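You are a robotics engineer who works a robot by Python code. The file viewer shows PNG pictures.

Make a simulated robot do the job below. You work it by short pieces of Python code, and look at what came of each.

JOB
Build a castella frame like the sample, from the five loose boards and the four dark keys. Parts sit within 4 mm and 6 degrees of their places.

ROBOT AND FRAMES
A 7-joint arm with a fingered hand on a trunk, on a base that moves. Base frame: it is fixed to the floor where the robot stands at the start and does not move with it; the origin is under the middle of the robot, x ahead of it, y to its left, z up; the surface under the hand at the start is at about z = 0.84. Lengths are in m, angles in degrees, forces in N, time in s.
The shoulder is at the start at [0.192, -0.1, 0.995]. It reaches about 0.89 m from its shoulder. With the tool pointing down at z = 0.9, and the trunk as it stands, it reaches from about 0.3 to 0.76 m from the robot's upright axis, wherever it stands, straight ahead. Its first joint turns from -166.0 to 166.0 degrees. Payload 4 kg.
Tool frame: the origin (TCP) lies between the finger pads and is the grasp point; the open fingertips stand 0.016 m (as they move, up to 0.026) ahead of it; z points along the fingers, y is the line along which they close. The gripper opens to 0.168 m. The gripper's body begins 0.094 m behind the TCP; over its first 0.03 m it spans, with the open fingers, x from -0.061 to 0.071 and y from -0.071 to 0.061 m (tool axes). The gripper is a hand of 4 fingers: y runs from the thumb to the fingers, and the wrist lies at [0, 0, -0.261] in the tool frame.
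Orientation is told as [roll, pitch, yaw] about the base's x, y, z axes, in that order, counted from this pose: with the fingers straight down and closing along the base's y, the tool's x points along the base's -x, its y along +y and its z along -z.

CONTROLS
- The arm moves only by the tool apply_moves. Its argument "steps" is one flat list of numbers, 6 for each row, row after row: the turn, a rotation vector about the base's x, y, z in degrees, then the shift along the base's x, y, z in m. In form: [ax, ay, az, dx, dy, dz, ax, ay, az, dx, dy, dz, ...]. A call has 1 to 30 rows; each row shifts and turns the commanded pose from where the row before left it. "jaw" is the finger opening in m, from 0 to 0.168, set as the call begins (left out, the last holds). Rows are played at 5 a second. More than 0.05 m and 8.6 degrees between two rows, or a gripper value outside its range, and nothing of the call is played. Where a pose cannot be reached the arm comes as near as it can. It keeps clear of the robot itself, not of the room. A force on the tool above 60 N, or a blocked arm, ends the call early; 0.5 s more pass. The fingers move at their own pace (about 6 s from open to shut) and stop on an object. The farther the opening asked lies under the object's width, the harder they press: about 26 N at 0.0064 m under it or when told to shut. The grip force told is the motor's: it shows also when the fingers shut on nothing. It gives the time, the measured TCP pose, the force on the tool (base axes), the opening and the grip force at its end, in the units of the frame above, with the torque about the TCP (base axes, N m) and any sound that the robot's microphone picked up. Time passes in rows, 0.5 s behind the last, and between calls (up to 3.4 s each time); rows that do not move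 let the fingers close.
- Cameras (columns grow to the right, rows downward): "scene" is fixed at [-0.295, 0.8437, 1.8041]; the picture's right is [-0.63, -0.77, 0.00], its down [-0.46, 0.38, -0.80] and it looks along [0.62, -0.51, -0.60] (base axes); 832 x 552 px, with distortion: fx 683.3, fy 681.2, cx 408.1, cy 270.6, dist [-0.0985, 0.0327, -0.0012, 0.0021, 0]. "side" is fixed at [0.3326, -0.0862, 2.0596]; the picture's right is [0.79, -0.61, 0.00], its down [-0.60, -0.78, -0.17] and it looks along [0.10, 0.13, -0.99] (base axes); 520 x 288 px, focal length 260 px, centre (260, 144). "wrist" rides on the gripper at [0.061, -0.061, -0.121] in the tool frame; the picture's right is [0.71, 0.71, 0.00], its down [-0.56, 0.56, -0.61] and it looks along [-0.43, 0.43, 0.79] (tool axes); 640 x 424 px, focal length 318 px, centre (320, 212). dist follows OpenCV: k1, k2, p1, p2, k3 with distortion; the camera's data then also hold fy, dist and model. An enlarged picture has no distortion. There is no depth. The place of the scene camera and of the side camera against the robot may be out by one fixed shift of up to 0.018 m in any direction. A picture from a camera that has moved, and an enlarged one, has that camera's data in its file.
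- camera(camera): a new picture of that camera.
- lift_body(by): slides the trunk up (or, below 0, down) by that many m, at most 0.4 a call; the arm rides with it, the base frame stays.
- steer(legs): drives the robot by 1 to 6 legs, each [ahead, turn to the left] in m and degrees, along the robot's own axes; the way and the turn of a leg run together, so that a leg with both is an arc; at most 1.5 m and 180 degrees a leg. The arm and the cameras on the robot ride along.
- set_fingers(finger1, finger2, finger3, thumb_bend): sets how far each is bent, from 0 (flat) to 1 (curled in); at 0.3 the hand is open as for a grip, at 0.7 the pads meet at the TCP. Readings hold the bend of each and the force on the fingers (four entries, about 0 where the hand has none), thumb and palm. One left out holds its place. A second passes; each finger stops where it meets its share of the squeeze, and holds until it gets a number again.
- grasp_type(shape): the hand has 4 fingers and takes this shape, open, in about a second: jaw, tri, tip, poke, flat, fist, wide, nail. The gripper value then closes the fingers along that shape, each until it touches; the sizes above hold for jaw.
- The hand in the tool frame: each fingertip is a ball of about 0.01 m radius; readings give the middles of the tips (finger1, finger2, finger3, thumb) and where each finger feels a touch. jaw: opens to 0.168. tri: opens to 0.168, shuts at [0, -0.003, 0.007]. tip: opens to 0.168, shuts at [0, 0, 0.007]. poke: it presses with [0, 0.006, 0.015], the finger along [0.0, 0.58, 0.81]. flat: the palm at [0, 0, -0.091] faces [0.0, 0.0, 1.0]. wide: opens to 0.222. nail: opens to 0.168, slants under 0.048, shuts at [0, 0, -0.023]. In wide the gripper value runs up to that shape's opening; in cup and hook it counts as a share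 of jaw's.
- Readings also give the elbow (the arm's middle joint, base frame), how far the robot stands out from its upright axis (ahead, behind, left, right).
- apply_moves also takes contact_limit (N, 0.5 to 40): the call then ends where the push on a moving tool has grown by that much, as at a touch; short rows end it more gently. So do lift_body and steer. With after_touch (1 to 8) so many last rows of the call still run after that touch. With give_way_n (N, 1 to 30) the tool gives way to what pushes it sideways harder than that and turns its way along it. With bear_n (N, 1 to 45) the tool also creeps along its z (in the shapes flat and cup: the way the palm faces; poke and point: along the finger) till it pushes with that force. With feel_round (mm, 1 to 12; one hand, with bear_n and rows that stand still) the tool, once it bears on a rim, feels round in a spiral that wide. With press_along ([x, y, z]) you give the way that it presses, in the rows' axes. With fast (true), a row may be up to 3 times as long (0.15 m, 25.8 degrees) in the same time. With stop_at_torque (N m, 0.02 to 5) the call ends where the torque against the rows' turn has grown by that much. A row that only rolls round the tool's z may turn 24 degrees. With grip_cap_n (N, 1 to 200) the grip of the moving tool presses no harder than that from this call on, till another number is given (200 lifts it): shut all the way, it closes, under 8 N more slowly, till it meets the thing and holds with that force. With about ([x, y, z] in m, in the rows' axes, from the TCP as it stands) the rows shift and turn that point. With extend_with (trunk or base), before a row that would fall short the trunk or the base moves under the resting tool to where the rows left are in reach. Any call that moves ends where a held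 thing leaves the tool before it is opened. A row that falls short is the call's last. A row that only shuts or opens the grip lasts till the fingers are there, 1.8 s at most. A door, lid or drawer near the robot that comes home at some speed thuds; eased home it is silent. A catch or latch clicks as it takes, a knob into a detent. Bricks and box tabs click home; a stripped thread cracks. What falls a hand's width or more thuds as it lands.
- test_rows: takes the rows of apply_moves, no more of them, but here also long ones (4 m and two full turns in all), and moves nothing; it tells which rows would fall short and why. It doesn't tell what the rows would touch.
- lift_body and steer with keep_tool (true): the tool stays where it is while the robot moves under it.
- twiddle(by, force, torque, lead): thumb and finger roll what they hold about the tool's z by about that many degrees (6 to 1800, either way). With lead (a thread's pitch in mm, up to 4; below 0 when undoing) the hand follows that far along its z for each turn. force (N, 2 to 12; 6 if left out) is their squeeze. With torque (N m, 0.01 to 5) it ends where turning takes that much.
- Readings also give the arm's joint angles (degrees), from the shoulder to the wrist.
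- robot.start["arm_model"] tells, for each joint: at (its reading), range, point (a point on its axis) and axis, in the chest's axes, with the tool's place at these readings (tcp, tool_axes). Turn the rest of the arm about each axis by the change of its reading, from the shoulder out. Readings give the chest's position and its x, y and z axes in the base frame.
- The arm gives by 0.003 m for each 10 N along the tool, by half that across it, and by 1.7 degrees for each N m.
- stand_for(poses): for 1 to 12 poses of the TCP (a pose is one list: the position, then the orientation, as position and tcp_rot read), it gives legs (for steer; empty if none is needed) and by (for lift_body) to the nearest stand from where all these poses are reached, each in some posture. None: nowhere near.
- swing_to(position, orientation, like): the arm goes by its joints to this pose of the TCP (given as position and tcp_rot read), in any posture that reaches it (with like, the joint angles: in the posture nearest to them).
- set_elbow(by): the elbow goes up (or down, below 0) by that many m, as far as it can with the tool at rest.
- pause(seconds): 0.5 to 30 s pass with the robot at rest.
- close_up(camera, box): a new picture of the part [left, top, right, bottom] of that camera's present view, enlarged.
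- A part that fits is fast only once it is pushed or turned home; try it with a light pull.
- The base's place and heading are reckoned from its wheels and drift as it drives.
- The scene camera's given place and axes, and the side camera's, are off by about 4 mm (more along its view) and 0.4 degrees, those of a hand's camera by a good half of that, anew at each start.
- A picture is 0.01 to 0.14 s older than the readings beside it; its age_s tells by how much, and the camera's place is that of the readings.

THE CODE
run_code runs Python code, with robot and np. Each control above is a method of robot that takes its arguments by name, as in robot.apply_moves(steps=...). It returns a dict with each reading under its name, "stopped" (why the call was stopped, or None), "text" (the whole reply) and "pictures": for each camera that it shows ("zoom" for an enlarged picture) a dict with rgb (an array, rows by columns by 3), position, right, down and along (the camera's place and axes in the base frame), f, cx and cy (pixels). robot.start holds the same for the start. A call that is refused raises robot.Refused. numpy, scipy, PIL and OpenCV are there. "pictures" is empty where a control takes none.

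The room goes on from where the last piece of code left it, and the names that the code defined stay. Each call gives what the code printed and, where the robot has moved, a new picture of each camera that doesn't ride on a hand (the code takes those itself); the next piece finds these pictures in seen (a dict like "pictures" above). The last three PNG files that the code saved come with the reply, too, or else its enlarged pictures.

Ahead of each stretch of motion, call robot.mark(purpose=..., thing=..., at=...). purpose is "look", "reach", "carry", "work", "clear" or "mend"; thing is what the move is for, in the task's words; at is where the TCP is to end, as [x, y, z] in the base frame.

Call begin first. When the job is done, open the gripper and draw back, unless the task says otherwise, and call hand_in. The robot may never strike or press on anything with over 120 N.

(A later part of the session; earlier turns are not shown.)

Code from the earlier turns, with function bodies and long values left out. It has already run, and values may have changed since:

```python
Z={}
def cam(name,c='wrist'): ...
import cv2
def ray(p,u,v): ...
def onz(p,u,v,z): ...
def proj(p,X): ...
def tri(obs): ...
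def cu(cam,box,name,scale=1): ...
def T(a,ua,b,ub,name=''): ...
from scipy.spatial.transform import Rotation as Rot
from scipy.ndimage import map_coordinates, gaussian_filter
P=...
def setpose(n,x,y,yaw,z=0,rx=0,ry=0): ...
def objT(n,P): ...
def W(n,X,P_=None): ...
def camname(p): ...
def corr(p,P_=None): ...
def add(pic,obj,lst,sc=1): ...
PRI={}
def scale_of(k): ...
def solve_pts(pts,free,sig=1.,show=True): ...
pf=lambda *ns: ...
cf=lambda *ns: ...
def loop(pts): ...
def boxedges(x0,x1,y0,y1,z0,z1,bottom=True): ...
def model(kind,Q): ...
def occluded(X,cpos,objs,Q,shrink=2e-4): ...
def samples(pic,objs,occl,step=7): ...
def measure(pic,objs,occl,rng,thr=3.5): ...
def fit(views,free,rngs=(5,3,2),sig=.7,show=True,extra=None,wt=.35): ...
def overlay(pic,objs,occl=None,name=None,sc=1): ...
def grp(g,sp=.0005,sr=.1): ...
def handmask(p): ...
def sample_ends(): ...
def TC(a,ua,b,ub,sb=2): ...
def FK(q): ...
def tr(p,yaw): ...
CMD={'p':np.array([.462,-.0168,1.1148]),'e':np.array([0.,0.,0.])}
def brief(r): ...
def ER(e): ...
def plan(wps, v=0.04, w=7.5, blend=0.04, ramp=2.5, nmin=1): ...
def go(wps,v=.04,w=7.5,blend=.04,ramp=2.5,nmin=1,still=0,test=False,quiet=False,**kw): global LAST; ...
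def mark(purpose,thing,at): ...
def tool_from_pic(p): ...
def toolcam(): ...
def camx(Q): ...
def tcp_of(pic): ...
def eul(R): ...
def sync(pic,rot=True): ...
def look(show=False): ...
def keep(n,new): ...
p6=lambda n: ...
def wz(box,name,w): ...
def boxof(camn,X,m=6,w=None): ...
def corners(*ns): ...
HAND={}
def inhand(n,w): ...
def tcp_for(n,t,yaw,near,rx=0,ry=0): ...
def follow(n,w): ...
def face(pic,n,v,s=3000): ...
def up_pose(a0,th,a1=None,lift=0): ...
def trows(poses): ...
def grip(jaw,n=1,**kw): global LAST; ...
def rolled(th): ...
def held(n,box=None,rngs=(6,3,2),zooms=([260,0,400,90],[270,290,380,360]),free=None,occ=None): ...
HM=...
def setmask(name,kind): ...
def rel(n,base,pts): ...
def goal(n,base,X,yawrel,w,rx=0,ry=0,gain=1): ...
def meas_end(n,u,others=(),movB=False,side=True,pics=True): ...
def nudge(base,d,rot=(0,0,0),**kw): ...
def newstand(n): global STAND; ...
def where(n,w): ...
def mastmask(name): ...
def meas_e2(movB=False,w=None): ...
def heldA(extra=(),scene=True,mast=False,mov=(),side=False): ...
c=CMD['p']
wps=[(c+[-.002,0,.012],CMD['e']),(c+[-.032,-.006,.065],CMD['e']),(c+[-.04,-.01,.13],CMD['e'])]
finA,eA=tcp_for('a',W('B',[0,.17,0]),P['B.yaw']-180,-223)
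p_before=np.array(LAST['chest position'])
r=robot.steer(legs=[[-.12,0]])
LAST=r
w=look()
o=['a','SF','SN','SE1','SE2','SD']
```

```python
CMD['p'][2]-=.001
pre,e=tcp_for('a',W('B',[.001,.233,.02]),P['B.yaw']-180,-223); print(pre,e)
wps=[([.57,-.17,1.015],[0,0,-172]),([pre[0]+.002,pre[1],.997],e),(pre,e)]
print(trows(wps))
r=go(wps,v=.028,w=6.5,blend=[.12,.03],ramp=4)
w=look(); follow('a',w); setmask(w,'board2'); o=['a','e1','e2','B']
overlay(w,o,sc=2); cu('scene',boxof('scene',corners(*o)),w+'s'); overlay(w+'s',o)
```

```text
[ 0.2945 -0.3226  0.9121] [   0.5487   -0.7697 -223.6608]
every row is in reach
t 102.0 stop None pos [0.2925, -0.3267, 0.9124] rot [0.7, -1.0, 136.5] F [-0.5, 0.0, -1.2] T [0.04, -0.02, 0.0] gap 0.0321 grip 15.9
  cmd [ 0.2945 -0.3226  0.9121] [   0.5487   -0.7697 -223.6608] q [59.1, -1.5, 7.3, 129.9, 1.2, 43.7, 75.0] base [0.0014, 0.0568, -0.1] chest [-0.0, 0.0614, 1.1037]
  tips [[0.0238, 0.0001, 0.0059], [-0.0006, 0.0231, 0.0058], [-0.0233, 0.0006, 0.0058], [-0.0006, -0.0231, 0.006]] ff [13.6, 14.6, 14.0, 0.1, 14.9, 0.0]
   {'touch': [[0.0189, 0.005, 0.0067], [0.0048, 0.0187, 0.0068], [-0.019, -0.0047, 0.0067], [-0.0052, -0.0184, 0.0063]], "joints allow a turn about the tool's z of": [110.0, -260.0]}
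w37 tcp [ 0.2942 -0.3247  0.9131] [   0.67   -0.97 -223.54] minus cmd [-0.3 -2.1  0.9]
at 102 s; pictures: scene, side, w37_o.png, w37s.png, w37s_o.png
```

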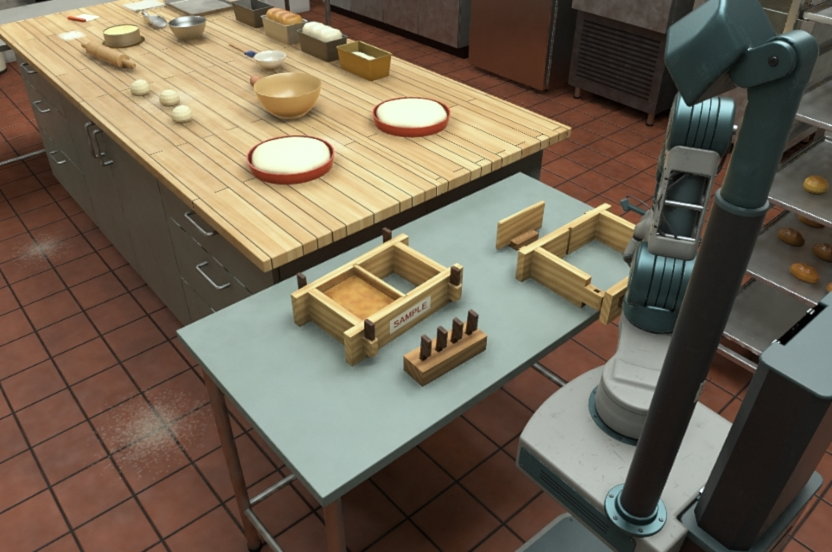

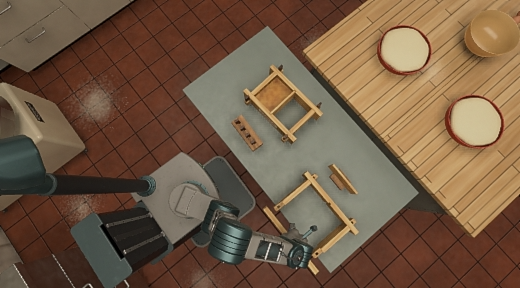

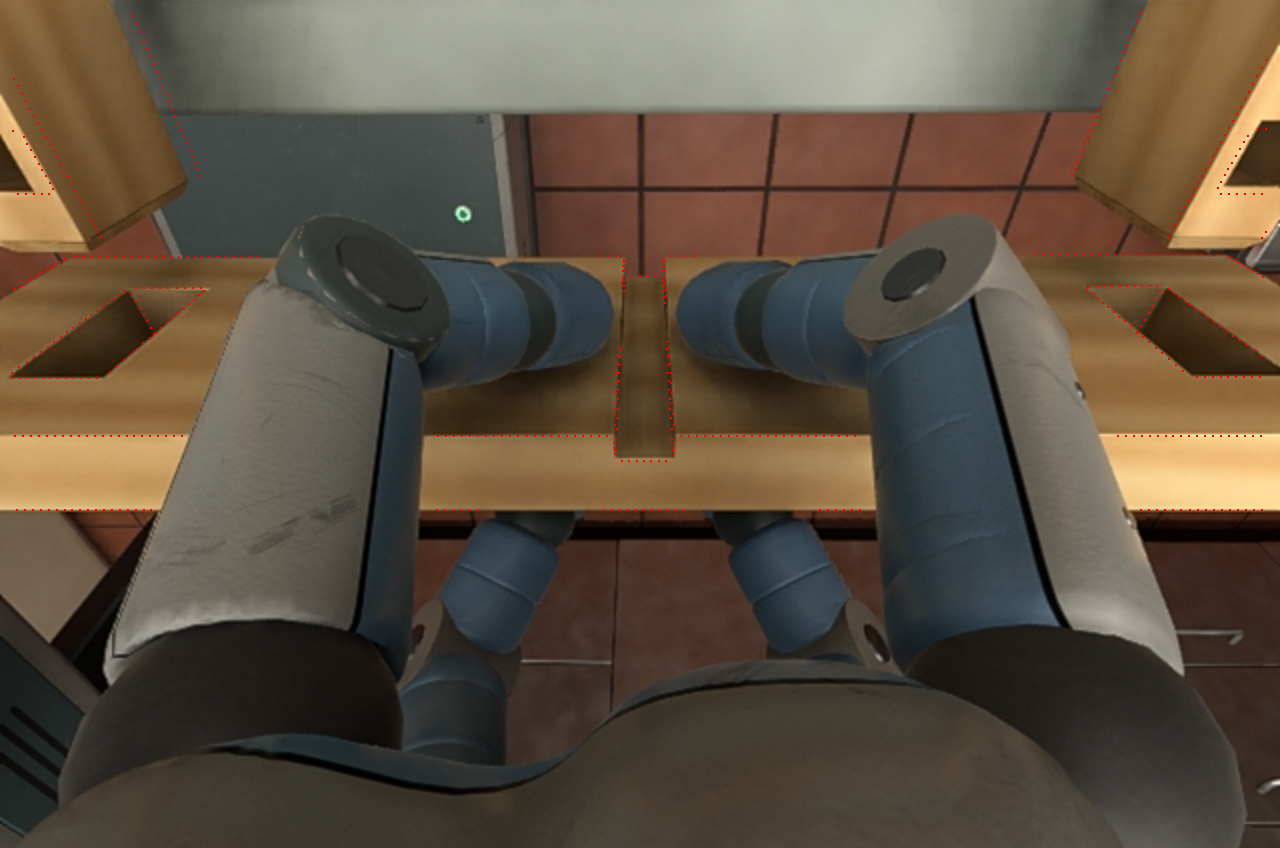

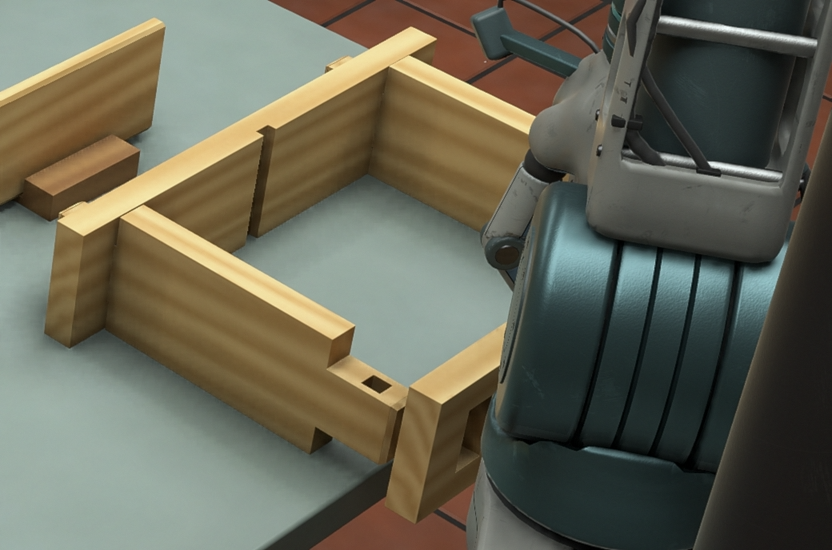

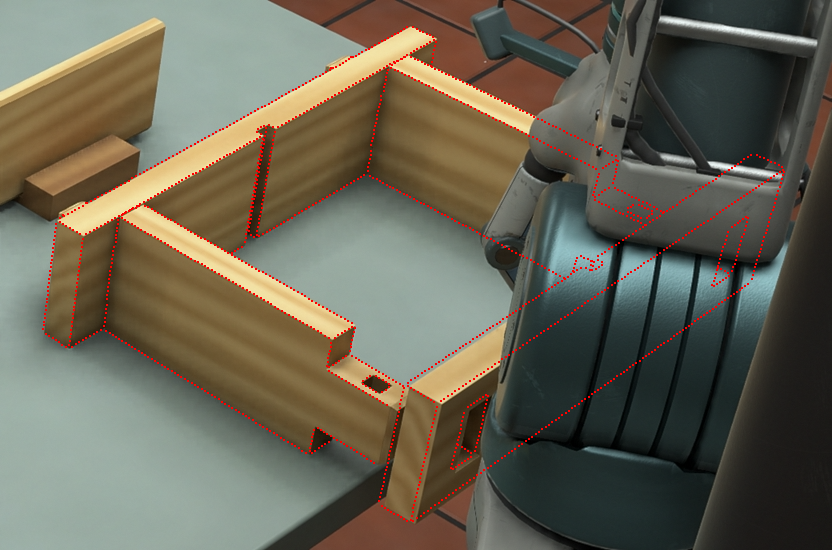

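```python
def polymask(name,polys,sc=1):
    p=Z[name]; m=np.zeros(p['rgb'].shape[:2],np.uint8)
    for q in polys: cv2.fillPoly(m,[np.round(np.array(q)/sc).astype(np.int32)],1)
    p['mask']=m>0
def woodmask(name,er=5):
    # keep only what lies on or next to wood-coloured pixels
    p=Z[name]; im=gaussian_filter(p['rgb'].astype(float),(1,1,0)); r,g,b=im[...,0],im[...,1],im[...,2]
    wood=(r>1.32*b)&(g>.68*r)&(r>g)&(r>40)
    m=cv2.dilate(wood.astype(np.uint8),np.ones((2*er+1,2*er+1),np.uint8))==0
    p['mask']=m|p['mask'] if 'mask' in p else m
wz([0,0,170,200],w+'l',w); wz([470,0,640,200],w+'r',w); wz([210,120,430,270],w+'c',w)
for k in 'lrc': setmask(w+k,'board2')
cu('side',[255,165,370,230],w+'t',2); cu('side',[275,215,385,280],w+'u',2); cu('scene',[560,268,630,328],w+'m')
for k in 'stum': woodmask(w+k)
VA=[(w+k,o,o) for k in('','l','r','c','s','t','u','m')]
P['S2.x']-=.0015;P['S2.y']-=.001;P['g37.z']-=.001; follow('a',w)
fr=p6('a')+pf('e1','e2','B')+cf('S2','g37')
fit([v for v in VA if v[0][-1] not in 'lrcm'],fr,rngs=(6,4,2),sig=1.5,show=False)
fit(VA,fr,rngs=(6,3,2),sig=.8)
inhand('a',w)
def relA():
    for n in('e1','e2'): rel(n,'a',[[-.12,0,.04],[-.075,0,.04]])
    print('a corners z',np.round((W('a',[[-.165,.01,0],[.165,.01,0]])[:,2]-P['zt'])*1000,1))
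relA()
overlay(w+'l',o);overlay(w+'r',o);overlay(w+'u',o,sc=2)
```

```text
n 2352 med px 0.2
a.x=292.2(0.2), a.y=-327.3(0.1), a.z=19.3(0.2), a.yaw=-88.34(0.06), a.rx=-0.72(0.08), a.ry=0.08(0.07), e1.x=437.9(0.1), e1.y=-193.6(0.1), e1.yaw=1.22(0.08), e2.x=445.5(0.3), e2.y=-444.7(0.2), e2.yaw=1.77(0.14), B.x=526.9(0.1), B.y=-317.2(0.3), B.yaw=91.57(0.06), S2.x=0.7(1.2), S2.y=0.6(1.2), S2.z=-0.8(0.4), S2.rx=0.04(0.04), S2.ry=0.04(0.04), S2.rz=-0.09(0.12), g37.x=0.0(0.5), g37.y=0.0(0.5), g37.z=-0.5(0.4), g37.rx=0.02(0.07), g37.ry=0.00(0.08), g37.rz=-0.00(0.10)
tcp in a [ 0.   0.3 52.6] tool rot in obj [   0.21   -0.47 -135.29]
e1 in a [[-130.4, 29.2, 20.9], [-130.0, 74.2, 21.5]] rot [-0.08 -0.72 89.56]
e2 in a [[122.0, 29.6, 21.3], [121.9, 74.6, 21.8]] rot [-0.09 -0.72 90.11]
a corners z [19.4 18.9]
at 102 s; pictures: w37l_o.png, w37r_o.png, w37u_o.png
```

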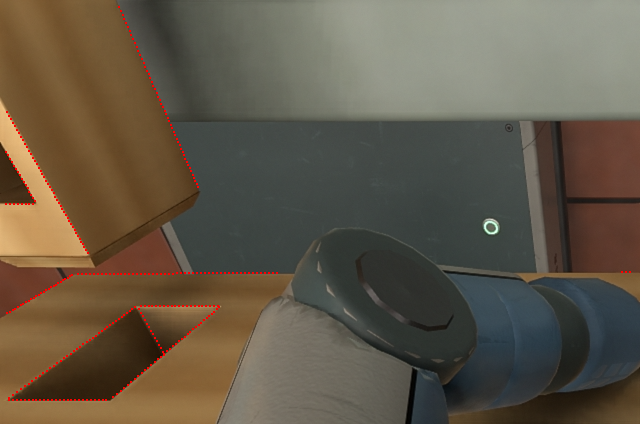

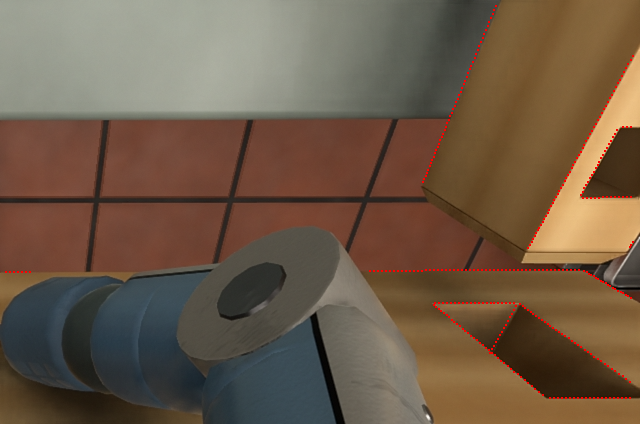

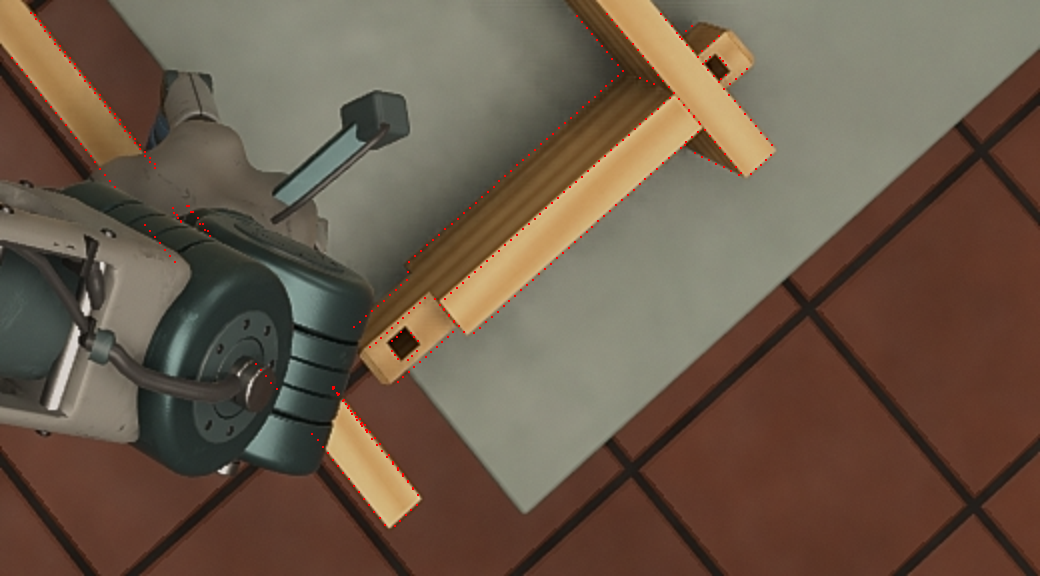

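```python
def measA(pics=True,movB=True):
    w=look(); follow('a',w); o=['a','e1','e2','B']
    wz([0,0,170,220],w+'l',w); wz([470,0,640,220],w+'r',w); wz([210,120,430,270],w+'c',w)
    for k in('','l','r','c'): setmask(w+k,'board2')
    cu('scene',boxof('scene',corners(*o)),w+'s'); cu('side',[255,165,370,230],w+'t',2); cu('side',[275,215,385,280],w+'u',2); cu('scene',[555,263,630,328],w+'m')
    for k in 'stum': woodmask(w+k)
    VA=[(w+k,o,o) for k in('','l','r','c','s','t','u','m')]
    fr=p6('a')+pf('e1','e2','B')+cf(Z[w]['grp'][0])
    fit([v for v in VA if v[0][-1] not in 'lrcm'],fr,rngs=(6,4,2),sig=1.5,show=False)
    fit(VA,fr,rngs=(5,3,2),sig=.8,show=o); inhand('a',w); relA(); print('tcp-cmd',np.round((tcp_of(w)[0]-CMD['p'])*1000,1))
    if pics: overlay(w+'l',o);overlay(w+'r',o);overlay(w+'m',o)
    return w
Ra=ER([0,0,P['a.yaw']]).as_matrix(); keep('a','a0'); P['a0.rx']=P['a0.ry']=0
e=(Rot.from_rotvec(Ra@[.6,-.05,-1.25],degrees=True)*ER(CMD['e'])).as_euler('xyz',degrees=True); e[2]-=360
p=CMD['p']+Ra@[-.0048,.0125,-.0184]
r=go([(p+[-.004,0,.003],e),(p,e)],v=.007,ramp=2.5,blend=.002,still=1)
w=measA()
```

```text
t 104.0 stop None pos [0.3064, -0.3198, 0.8927] rot [0.1, -0.6, 135.5] F [-0.1, 0.9, -1.7] T [0.02, 0.04, 0.03] gap 0.0321 grip 16.0
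  cmd [ 0.3069 -0.3174  0.8937] [   0.1523   -0.3165 -224.907 ] q [57.5, -1.1, 10.3, 131.0, 0.3, 39.3, 77.9] base [0.0014, 0.0568, -0.1] chest [0.0001, 0.0614, 1.1037]
  tips [[0.0238, 0.0001, 0.0059], [-0.0006, 0.0231, 0.0058], [-0.0233, 0.0006, 0.0058], [-0.0006, -0.0231, 0.006]] ff [14.3, 14.8, 14.3, 0.0, 14.8, 0.1]
   {'touch': [[0.0188, 0.0044, 0.0061], [0.0042, 0.0177, 0.0057], [-0.0197, -0.0048, 0.006], [-0.0051, -0.0194, 0.0056]], "joints allow a turn about the tool's z of": [100.0, -270.0]}
w38 tcp [ 0.3064 -0.3205  0.8901] [   0.08   -0.7  -224.6 ] minus cmd [-0.5 -3.1 -3.7]
n 2307 med px 0.19
a.x=305.5(0.2), a.y=-319.7(0.1), a.z=-1.0(0.2), a.yaw=-89.34(0.05), a.rx=-0.12(0.07), a.ry=0.34(0.06), e1.x=437.8(0.1), e1.y=-193.5(0.1), e1.yaw=1.26(0.08), e2.x=445.9(0.3), e2.y=-444.2(0.2), e2.yaw=1.38(0.13), B.x=526.9(0.1), B.y=-317.1(0.3), B.yaw=91.57(0.07)
tcp in a [ 0.1  0.3 52.5] tool rot in obj [   0.22   -0.5  -135.25]
e1 in a [[-123.7, 13.7, 40.3], [-124.1, 58.7, 40.4]] rot [-0.34 -0.12 90.6 ]
e2 in a [[127.4, 18.9, 41.8], [126.8, 63.9, 41.9]] rot [-0.34 -0.12 90.72]
a corners z [-0. -2.]
tcp-cmd [-1.  -2.6 -2.8]
at 104 s; pictures: scene, side, w38l_o.png, w38r_o.png, w38m_o.png
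```

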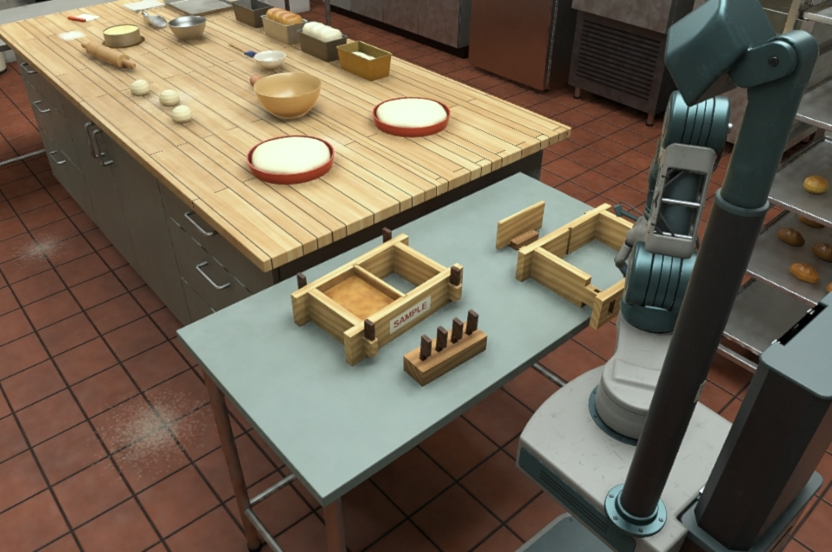

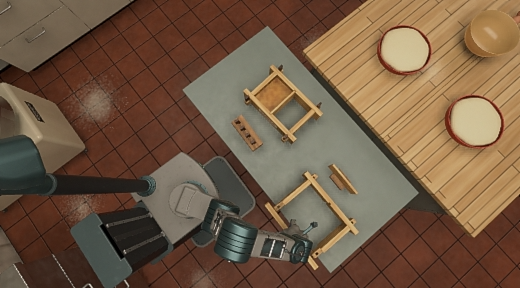

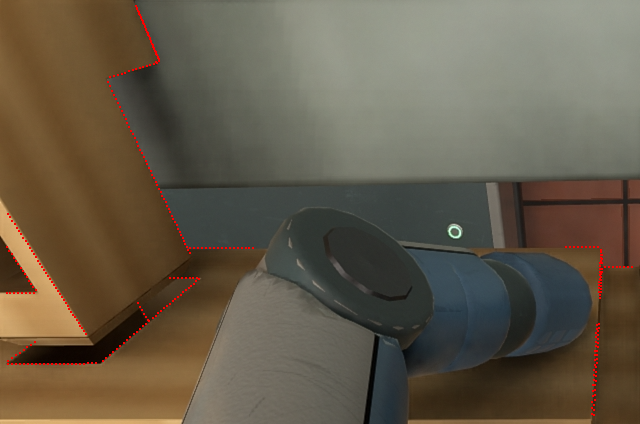

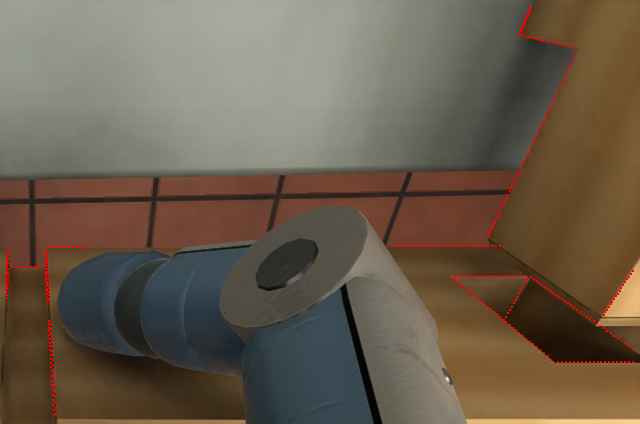

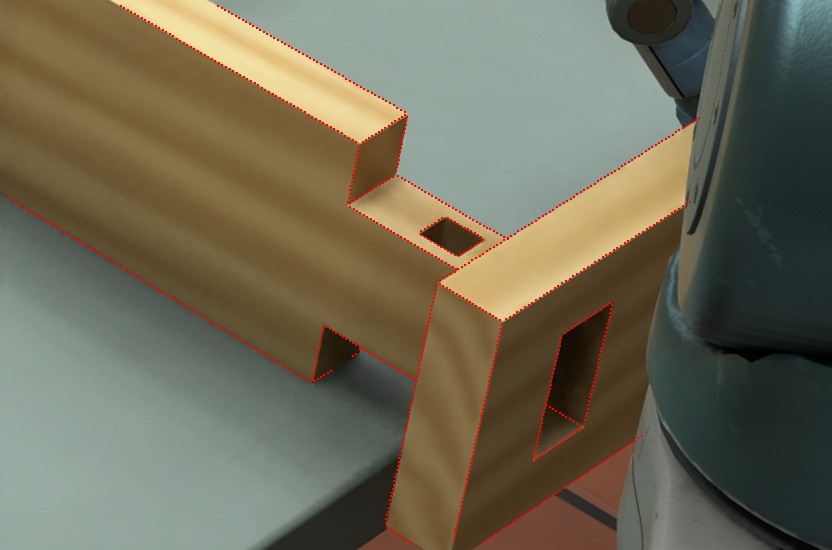

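```python
r=nudge('a0',[1.6,3.2,1.3],(0.05,-.33,0),v=.0015,still=1)
w=measA()
```

```text
t 105.3 stop None pos [0.3095, -0.3215, 0.8942] rot [0.1, -0.6, 135.5] F [0.9, 0.8, -2.1] T [-0.03, 0.02, -0.01] gap 0.0321 grip 15.8
  cmd [ 0.3101 -0.3189  0.895 ] [   0.3429   -0.0425 -224.9076] q [57.3, -1.1, 10.7, 130.2, 0.3, 39.7, 78.0] base [0.0014, 0.0568, -0.1] chest [0.0002, 0.0615, 1.1037]
  tips [[0.0238, -0.0009, 0.0053], [-0.0006, 0.0231, 0.0058], [-0.0233, 0.0006, 0.0058], [-0.0006, -0.0231, 0.006]] ff [14.3, 14.8, 13.8, 0.0, 14.2, 0.0]
   {'touch': [[0.0184, 0.005, 0.0045], [0.0048, 0.0175, 0.0062], [-0.0188, -0.0055, 0.0061], [-0.0045, -0.0189, 0.0065]], "joints allow a turn about the tool's z of": [100.0, -270.0]}
w39 tcp [ 0.3085 -0.3218  0.8914] [   0.13   -0.66 -224.66] minus cmd [-1.6 -2.8 -3.7]
n 2361 med px 0.21
a.x=308.5(0.1), a.y=-321.5(0.1), a.z=0.3(0.2), a.yaw=-89.39(0.05), a.rx=-0.11(0.07), a.ry=-0.01(0.06), e1.x=437.8(0.1), e1.y=-193.5(0.1), e1.yaw=1.24(0.08), e2.x=445.7(0.3), e2.y=-444.3(0.2), e2.yaw=1.46(0.13), B.x=526.9(0.1), B.y=-317.1(0.3), B.yaw=91.57(0.07)
tcp in a [ 0.1  0.2 52.4] tool rot in obj [  -0.01   -0.71 -135.23]
e1 in a [[-125.3, 10.6, 39.8], [-125.8, 55.6, 39.9]] rot [ 0.01 -0.11 90.63]
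e2 in a [[126.0, 15.8, 39.7], [125.4, 60.8, 39.8]] rot [ 0.01 -0.11 90.85]
a corners z [0.2 0.3]
tcp-cmd [-1.3 -2.7 -2.9]
at 105 s; pictures: scene, side, w39l_o.png, w39r_o.png, w39m_o.png
```

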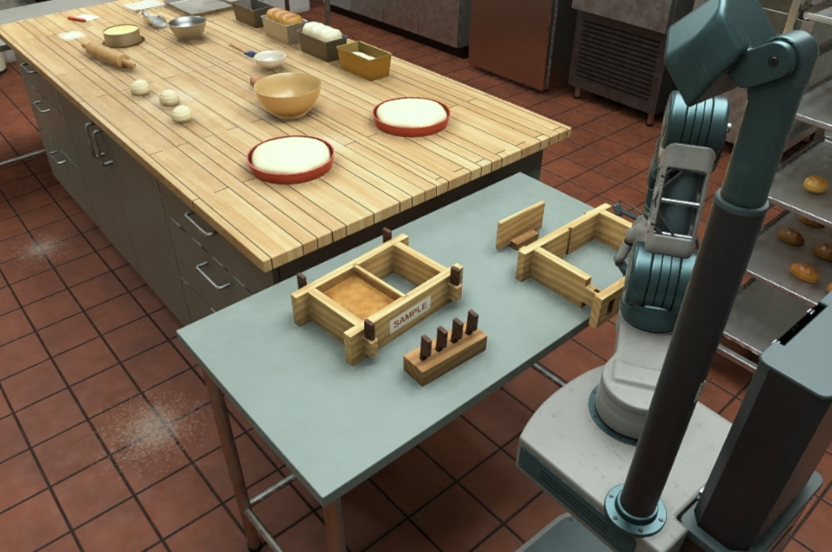

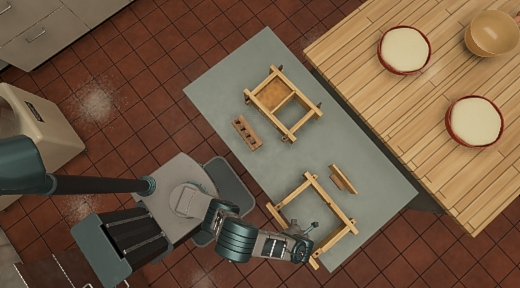

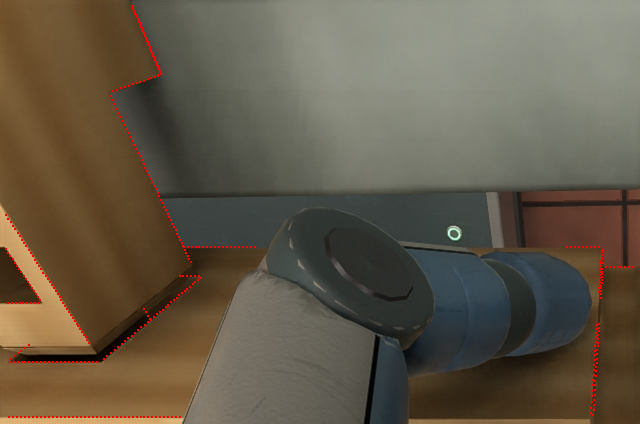

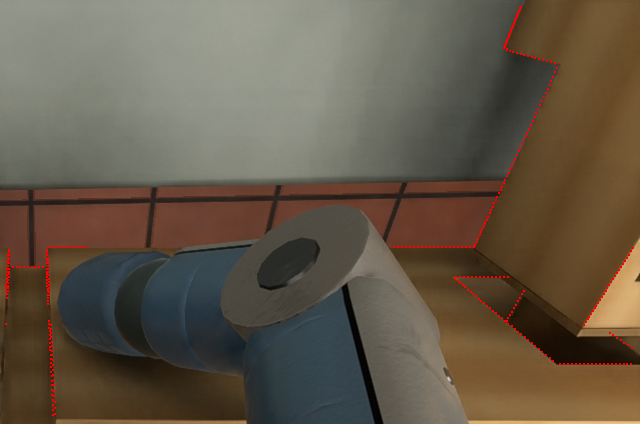

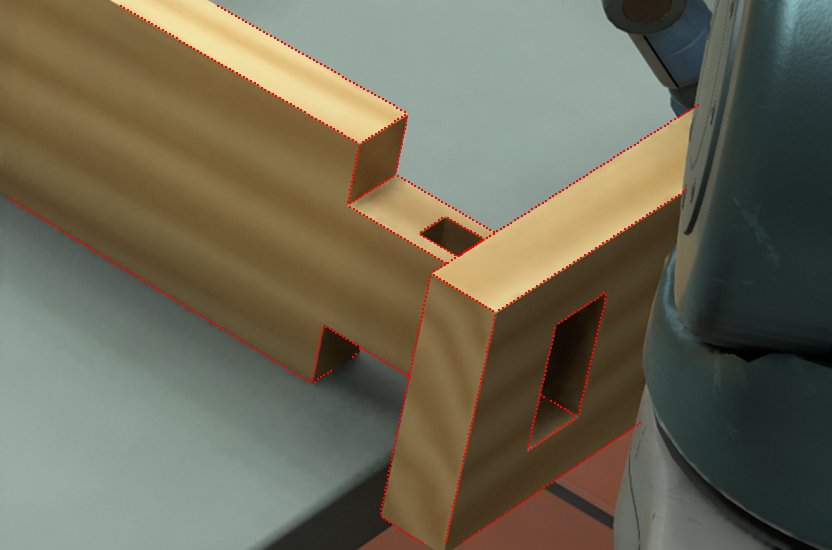

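```python
P['a0.yaw']=-88.65; Ra=ER([0,0,-88.65]).as_matrix(); c=CMD['p'].copy(); e0=CMD['e'].copy()
mark('work','second side board',finA)
r=go([(c+Ra@[-.0001,.0045,0],e0),(c+Ra@[.0009,.006,0],e0),(c+Ra@[.0009,.013,0.0001],e0+[0,0,1.15])],v=.0016,ramp=0,blend=.0003)
w=measA()
```

```text
t 107.7 stop None pos [0.3229, -0.3228, 0.894] rot [0.1, -0.4, 135.9] F [-1.7, 0.0, -2.6] T [0.06, 0.02, -0.05] gap 0.0317 grip 15.6
  cmd [ 0.3232 -0.3195  0.8951] [   0.3429   -0.0425 -223.7576] q [56.1, -1.3, 11.9, 128.5, 0.4, 40.0, 78.8] base [0.0014, 0.0568, -0.1] chest [0.0001, 0.0613, 1.1037]
  tips [[0.0238, -0.0009, 0.0053], [-0.0006, 0.0231, 0.0058], [-0.0233, 0.0006, 0.0058], [-0.0006, -0.0231, 0.006]] ff [13.3, 15.2, 13.9, 0.1, 15.2, 0.0]
   {'touch': [[0.0185, 0.0053, 0.0052], [0.005, 0.0185, 0.0059], [-0.0193, -0.0046, 0.0061], [-0.0049, -0.0192, 0.0058]], "joints allow a turn about the tool's z of": [100.0, -270.0]}
w40 tcp [ 0.3212 -0.3223  0.8923] [   0.15   -0.4  -224.08] minus cmd [-2.  -2.8 -2.8]
n 2275 med px 0.2
a.x=321.3(0.1), a.y=-323.0(0.1), a.z=0.4(0.2), a.yaw=-89.05(0.05), a.rx=-0.17(0.07), a.ry=-0.04(0.06), e1.x=437.9(0.1), e1.y=-194.4(0.1), e1.yaw=1.75(0.09), e2.x=451.2(0.3), e2.y=-444.5(0.2), e2.yaw=1.74(0.13), B.x=529.6(0.1), B.y=-316.9(0.3), B.yaw=92.91(0.06)
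tcp in a [ 0.1  0.2 52.5] tool rot in obj [   0.05   -0.31 -135.  ]
e1 in a [[-125.0, -1.4, 39.6], [-125.6, 43.6, 39.8]] rot [ 0.03 -0.17 90.8 ]
e2 in a [[125.3, 7.7, 39.5], [124.6, 52.7, 39.6]] rot [ 0.03 -0.17 90.79]
a corners z [0.3 0.5]
tcp-cmd [-1.4 -3.5 -2.8]
at 108 s; pictures: scene, side, w40l_o.png, w40r_o.png, w40m_o.png
```

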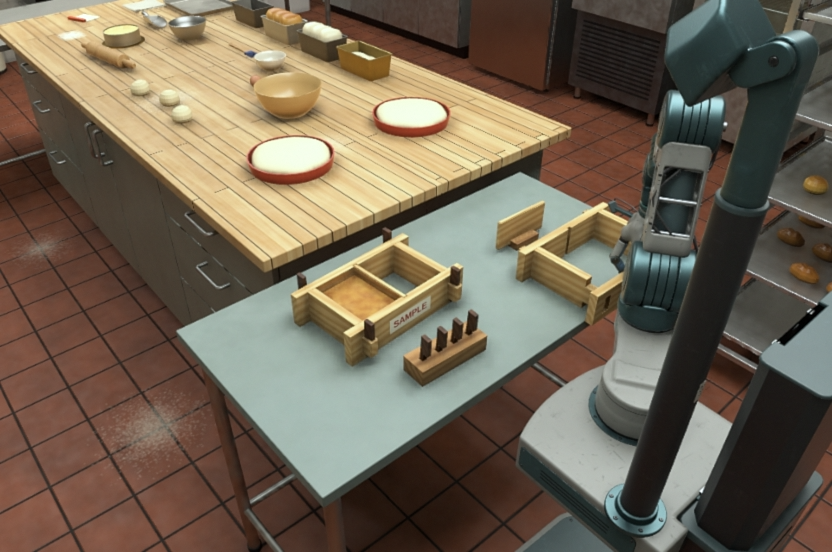

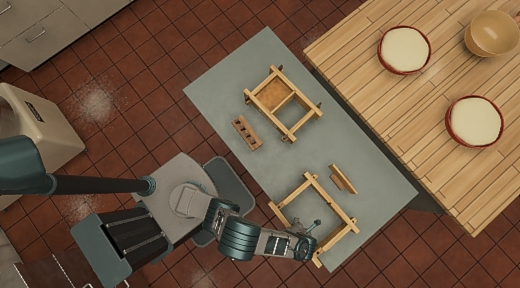

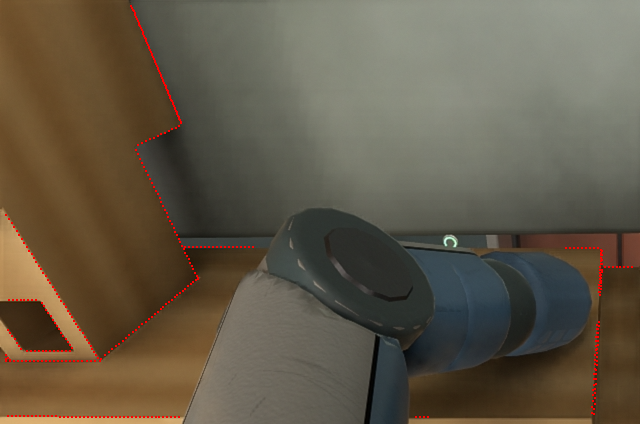

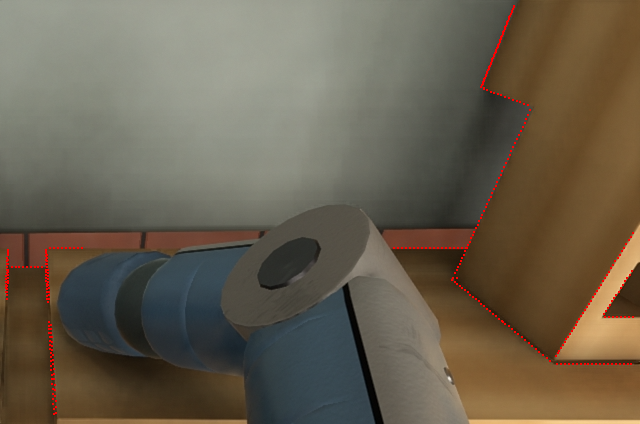

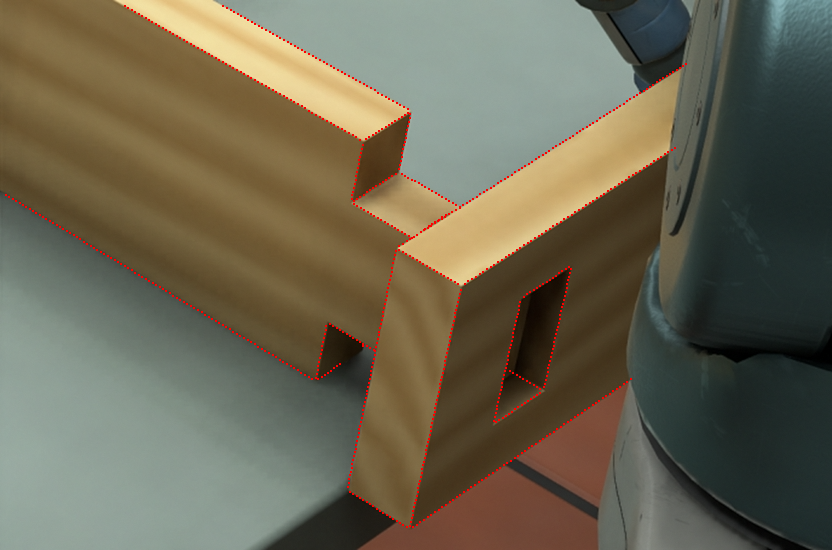

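```python
p=cu('wrist',[534,128,640,198],'z1',2); p=cu('wrist',[0,128,106,198],'z2',2); cu('side',[300,238,340,275],'z3',2)
for n in('e1','e2'): rel(n,'B',[[.075,0,.04],[-.12,0,.04]])
```

```text
e1 in B [[125.5, 10.3, 40.0], [129.4, 205.3, 40.0]] rot [  0.     0.   -91.16]
e2 in B [[-125.0, 9.8, 40.0], [-121.0, 204.8, 40.0]] rot [  0.     0.   -91.17]
at 108 s; pictures: z1.png, z2.png, z3.png
```

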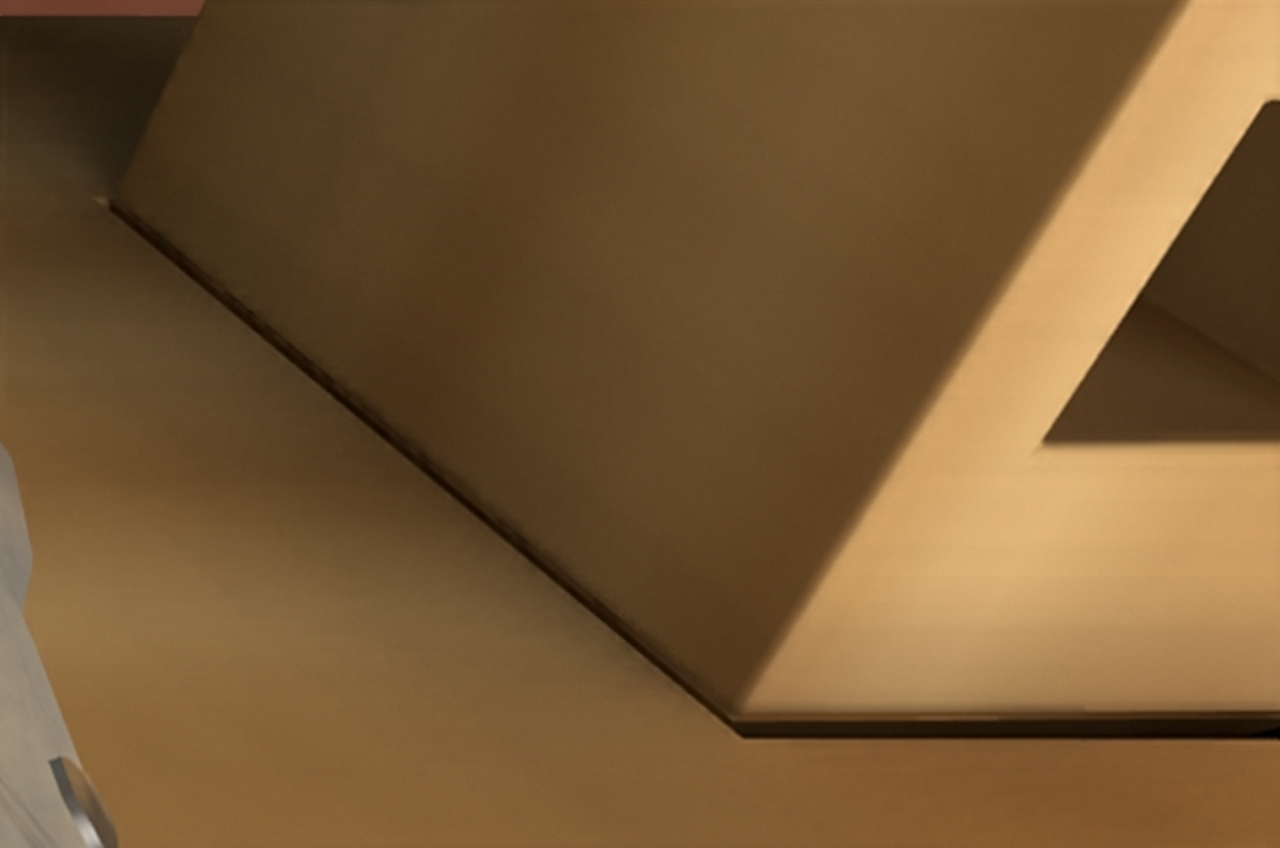

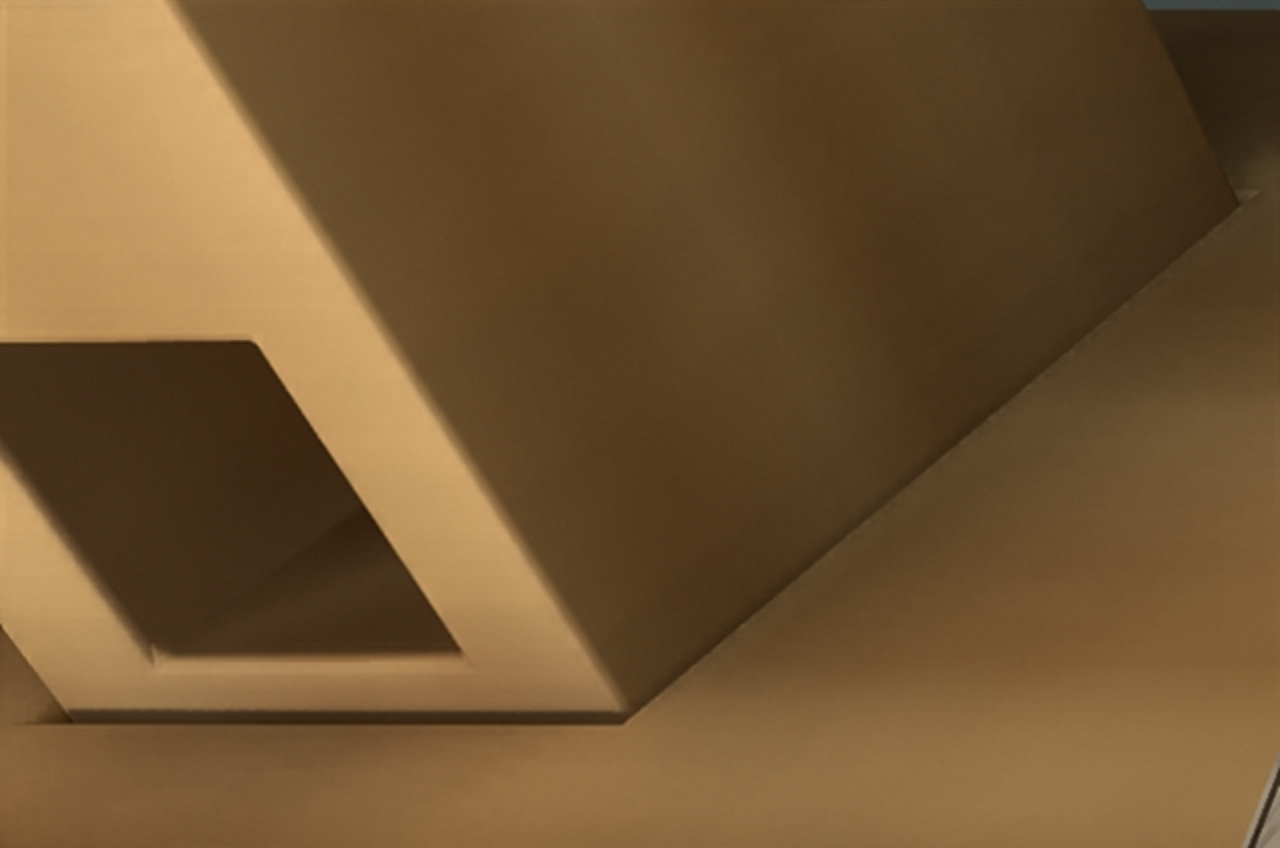

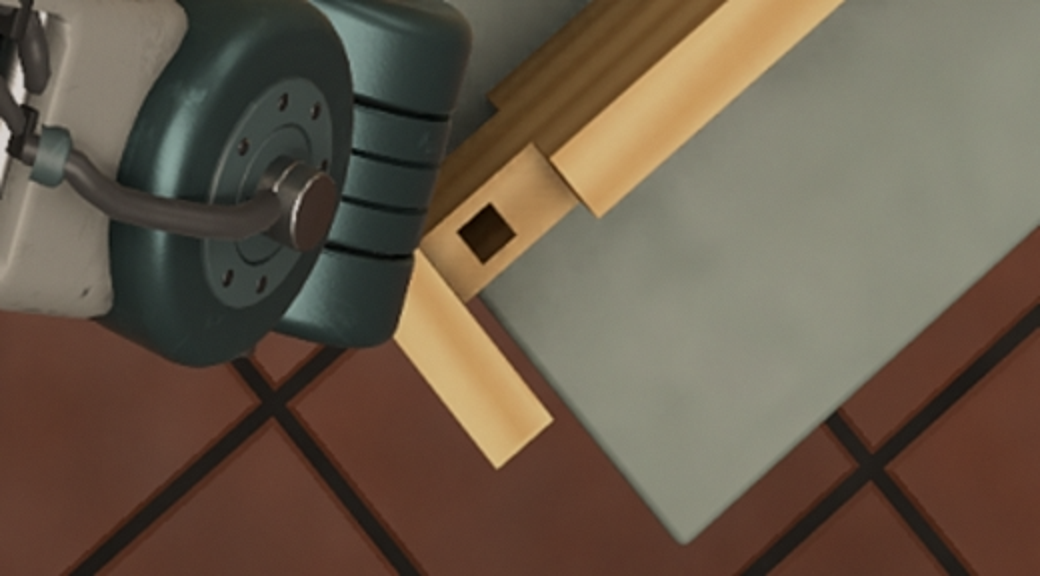

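```python
c=CMD['p'].copy(); e1_=(Rot.from_rotvec(Ra@[0,.17,0],degrees=True)*ER(CMD['e'])).as_euler('xyz',degrees=True); e1_[2]-=360
r=go([(c+Ra@[.0001,-.0004,-.00015],e1_)],v=.001,ramp=0,quiet=True)
r=go([(c+Ra@[.0001,.0055,-.00015],e1_)],v=.0013,ramp=0,contact_limit=8)
w=measA()
```

```text
t 110.0 stop None pos [0.3287, -0.3234, 0.8944] rot [0.2, -0.5, 136.4] F [-0.5, 0.2, -3.8] T [0.06, 0.04, -0.03] gap 0.0319 grip 16.1
  cmd [ 0.3287 -0.3195  0.895 ] [   0.2229   -0.163  -223.7574] q [55.6, -1.4, 12.4, 127.5, 0.4, 40.5, 79.0] base [0.0014, 0.0568, -0.1] chest [0.0002, 0.0613, 1.1037]
  tips [[0.0235, -0.0003, 0.0059], [-0.0006, 0.0231, 0.0058], [-0.0233, 0.0006, 0.0058], [0.0004, -0.0229, 0.006]] ff [12.6, 14.2, 13.9, 0.1, 14.8, 0.0]
   {'touch': [[0.0187, 0.0043, 0.0061], [0.0052, 0.0187, 0.0067], [-0.0189, -0.0042, 0.0065], [-0.0053, -0.0186, 0.006]], "joints allow a turn about the tool's z of": [100.0, -270.0]}
w41 tcp [ 0.3271 -0.3228  0.8918] [   0.23   -0.58 -223.67] minus cmd [-1.5 -3.3 -3.2]
n 2318 med px 0.19
a.x=326.7(0.1), a.y=-323.3(0.1), a.z=0.7(0.2), a.yaw=-88.57(0.05), a.rx=-0.80(0.07), a.ry=-0.19(0.06), e1.x=439.5(0.1), e1.y=-194.3(0.1), e1.yaw=2.12(0.10), e2.x=450.3(0.4), e2.y=-444.3(0.2), e2.yaw=2.25(0.13), B.x=533.7(0.1), B.y=-316.1(0.3), B.yaw=94.10(0.07)
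tcp in a [ 0.   0.2 52.6] tool rot in obj [  -0.5    -0.19 -135.04]
e1 in a [[-124.6, -4.6, 39.7], [-125.2, 40.4, 40.3]] rot [ 0.18 -0.8  90.69]
e2 in a [[125.8, 0.0, 38.9], [125.2, 45.0, 39.6]] rot [ 0.18 -0.8  90.82]
a corners z [-0.   1.1]
tcp-cmd [-1.  -3.7 -2.3]
at 110 s; pictures: scene, side, w41l_o.png, w41r_o.png, w41m_o.png
```

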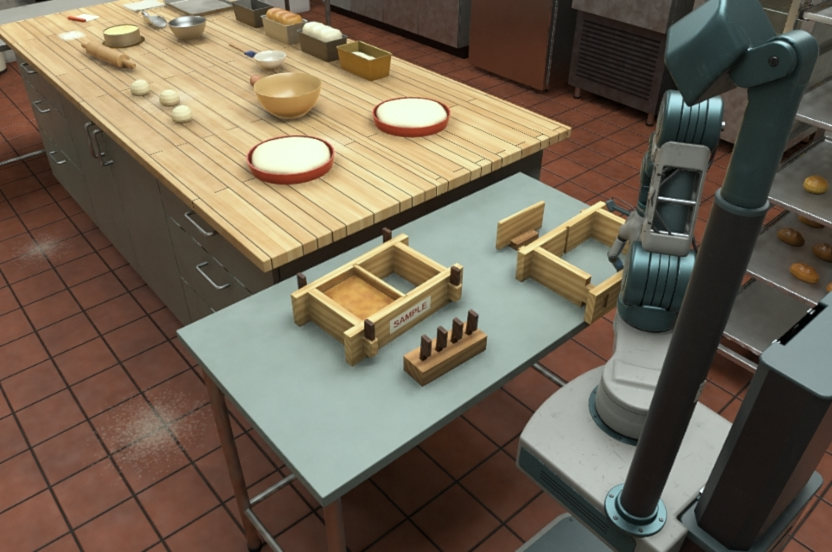

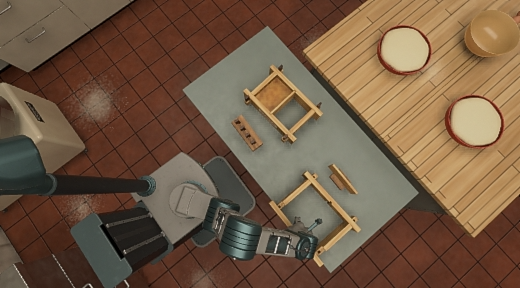

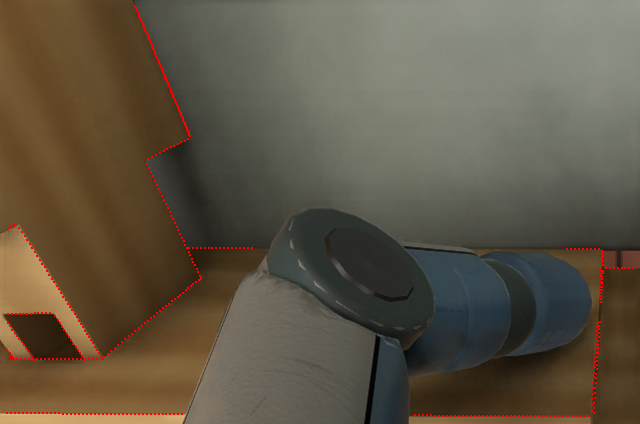

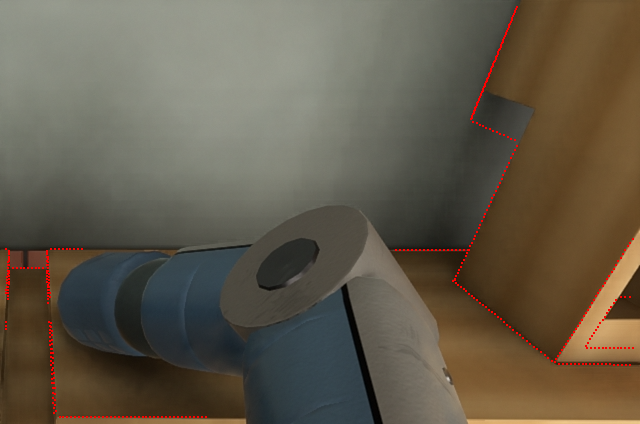

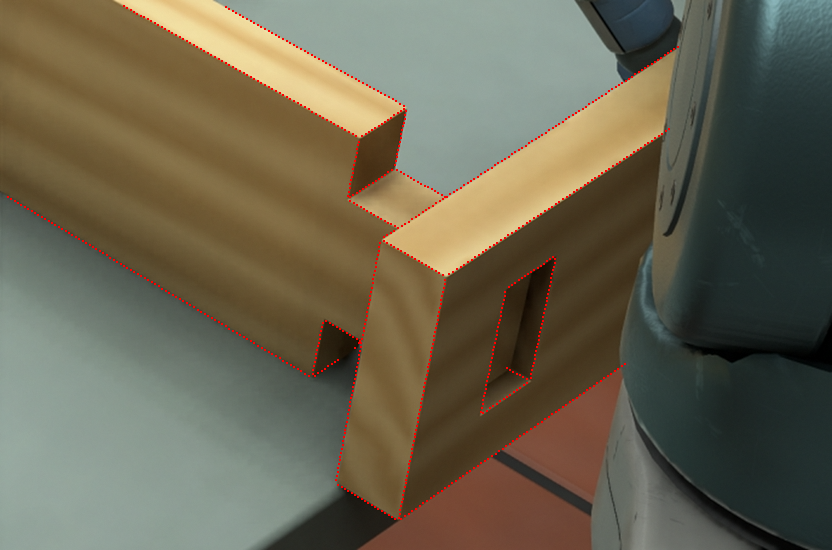

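```python
P['e2.x']+=.0072
o=['a','e1','e2','B']; VA=[(w+k,o,o) for k in('','l','r','c','s','t','u','m')]
for n in('e1','e2'): PRI[n+'.z']=(0,.0005);PRI[n+'.ry']=(0,.4);PRI[n+'.rx']=(0,.5)
fr=p6('a')+pf('e1','e2','B')+cf(Z[w]['grp'][0])
fit(VA,fr,rngs=(8,4,2),sig=1,show=False); fit(VA,fr+['e1.rx','e2.rx','e1.ry','e2.ry','e1.z','e2.z','B.rx'],rngs=(4,2),sig=.8,show=o); relA(); inhand('a',w)
for n in('e1','e2'): rel(n,'B',[[.075,0,.04],[-.12,0,.04]])
p=cu('wrist',[534,128,640,198],'z1',2); p=cu('wrist',[0,128,106,198],'z2',2); overlay(w,o,sc=2)
```

```text
n 2377 med px 0.16
a.x=326.6(0.2), a.y=-323.1(0.2), a.z=0.8(0.2), a.yaw=-88.55(0.05), a.rx=-0.78(0.07), a.ry=-0.17(0.06), e1.x=439.4(0.2), e1.y=-194.0(0.2), e1.yaw=2.12(0.12), e2.x=457.6(0.3), e2.y=-443.7(0.3), e2.yaw=2.05(0.20), B.x=533.4(0.3), B.y=-316.1(0.3), B.yaw=94.09(0.06), e1.rx=0.08(0.10), e2.rx=-0.24(0.18), e1.ry=-0.04(0.10), e2.ry=0.15(0.22), e1.z=0.2(0.2), e2.z=0.5(0.3), B.rx=0.29(0.20)
e1 in a [[-124.7, -4.6, 39.7], [-125.2, 40.4, 40.3]] rot [ 0.24 -0.82 90.67]
e2 in a [[125.1, 7.4, 39.8], [124.6, 52.4, 40.3]] rot [-0.08 -0.63 90.61]
a corners z [0.1 1.1]
tcp in a [ 0.   0.2 52.6] tool rot in obj [  -0.51   -0.19 -135.05]
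e1 in B [[125.8, 10.3, 40.2], [132.5, 205.2, 39.1]] rot [  0.09  -0.32 -91.97]
e2 in B [[-124.4, 9.9, 40.2], [-117.5, 204.8, 39.8]] rot [ -0.23  -0.13 -92.04]
at 110 s; pictures: z1.png, z2.png, w41_o.png
```

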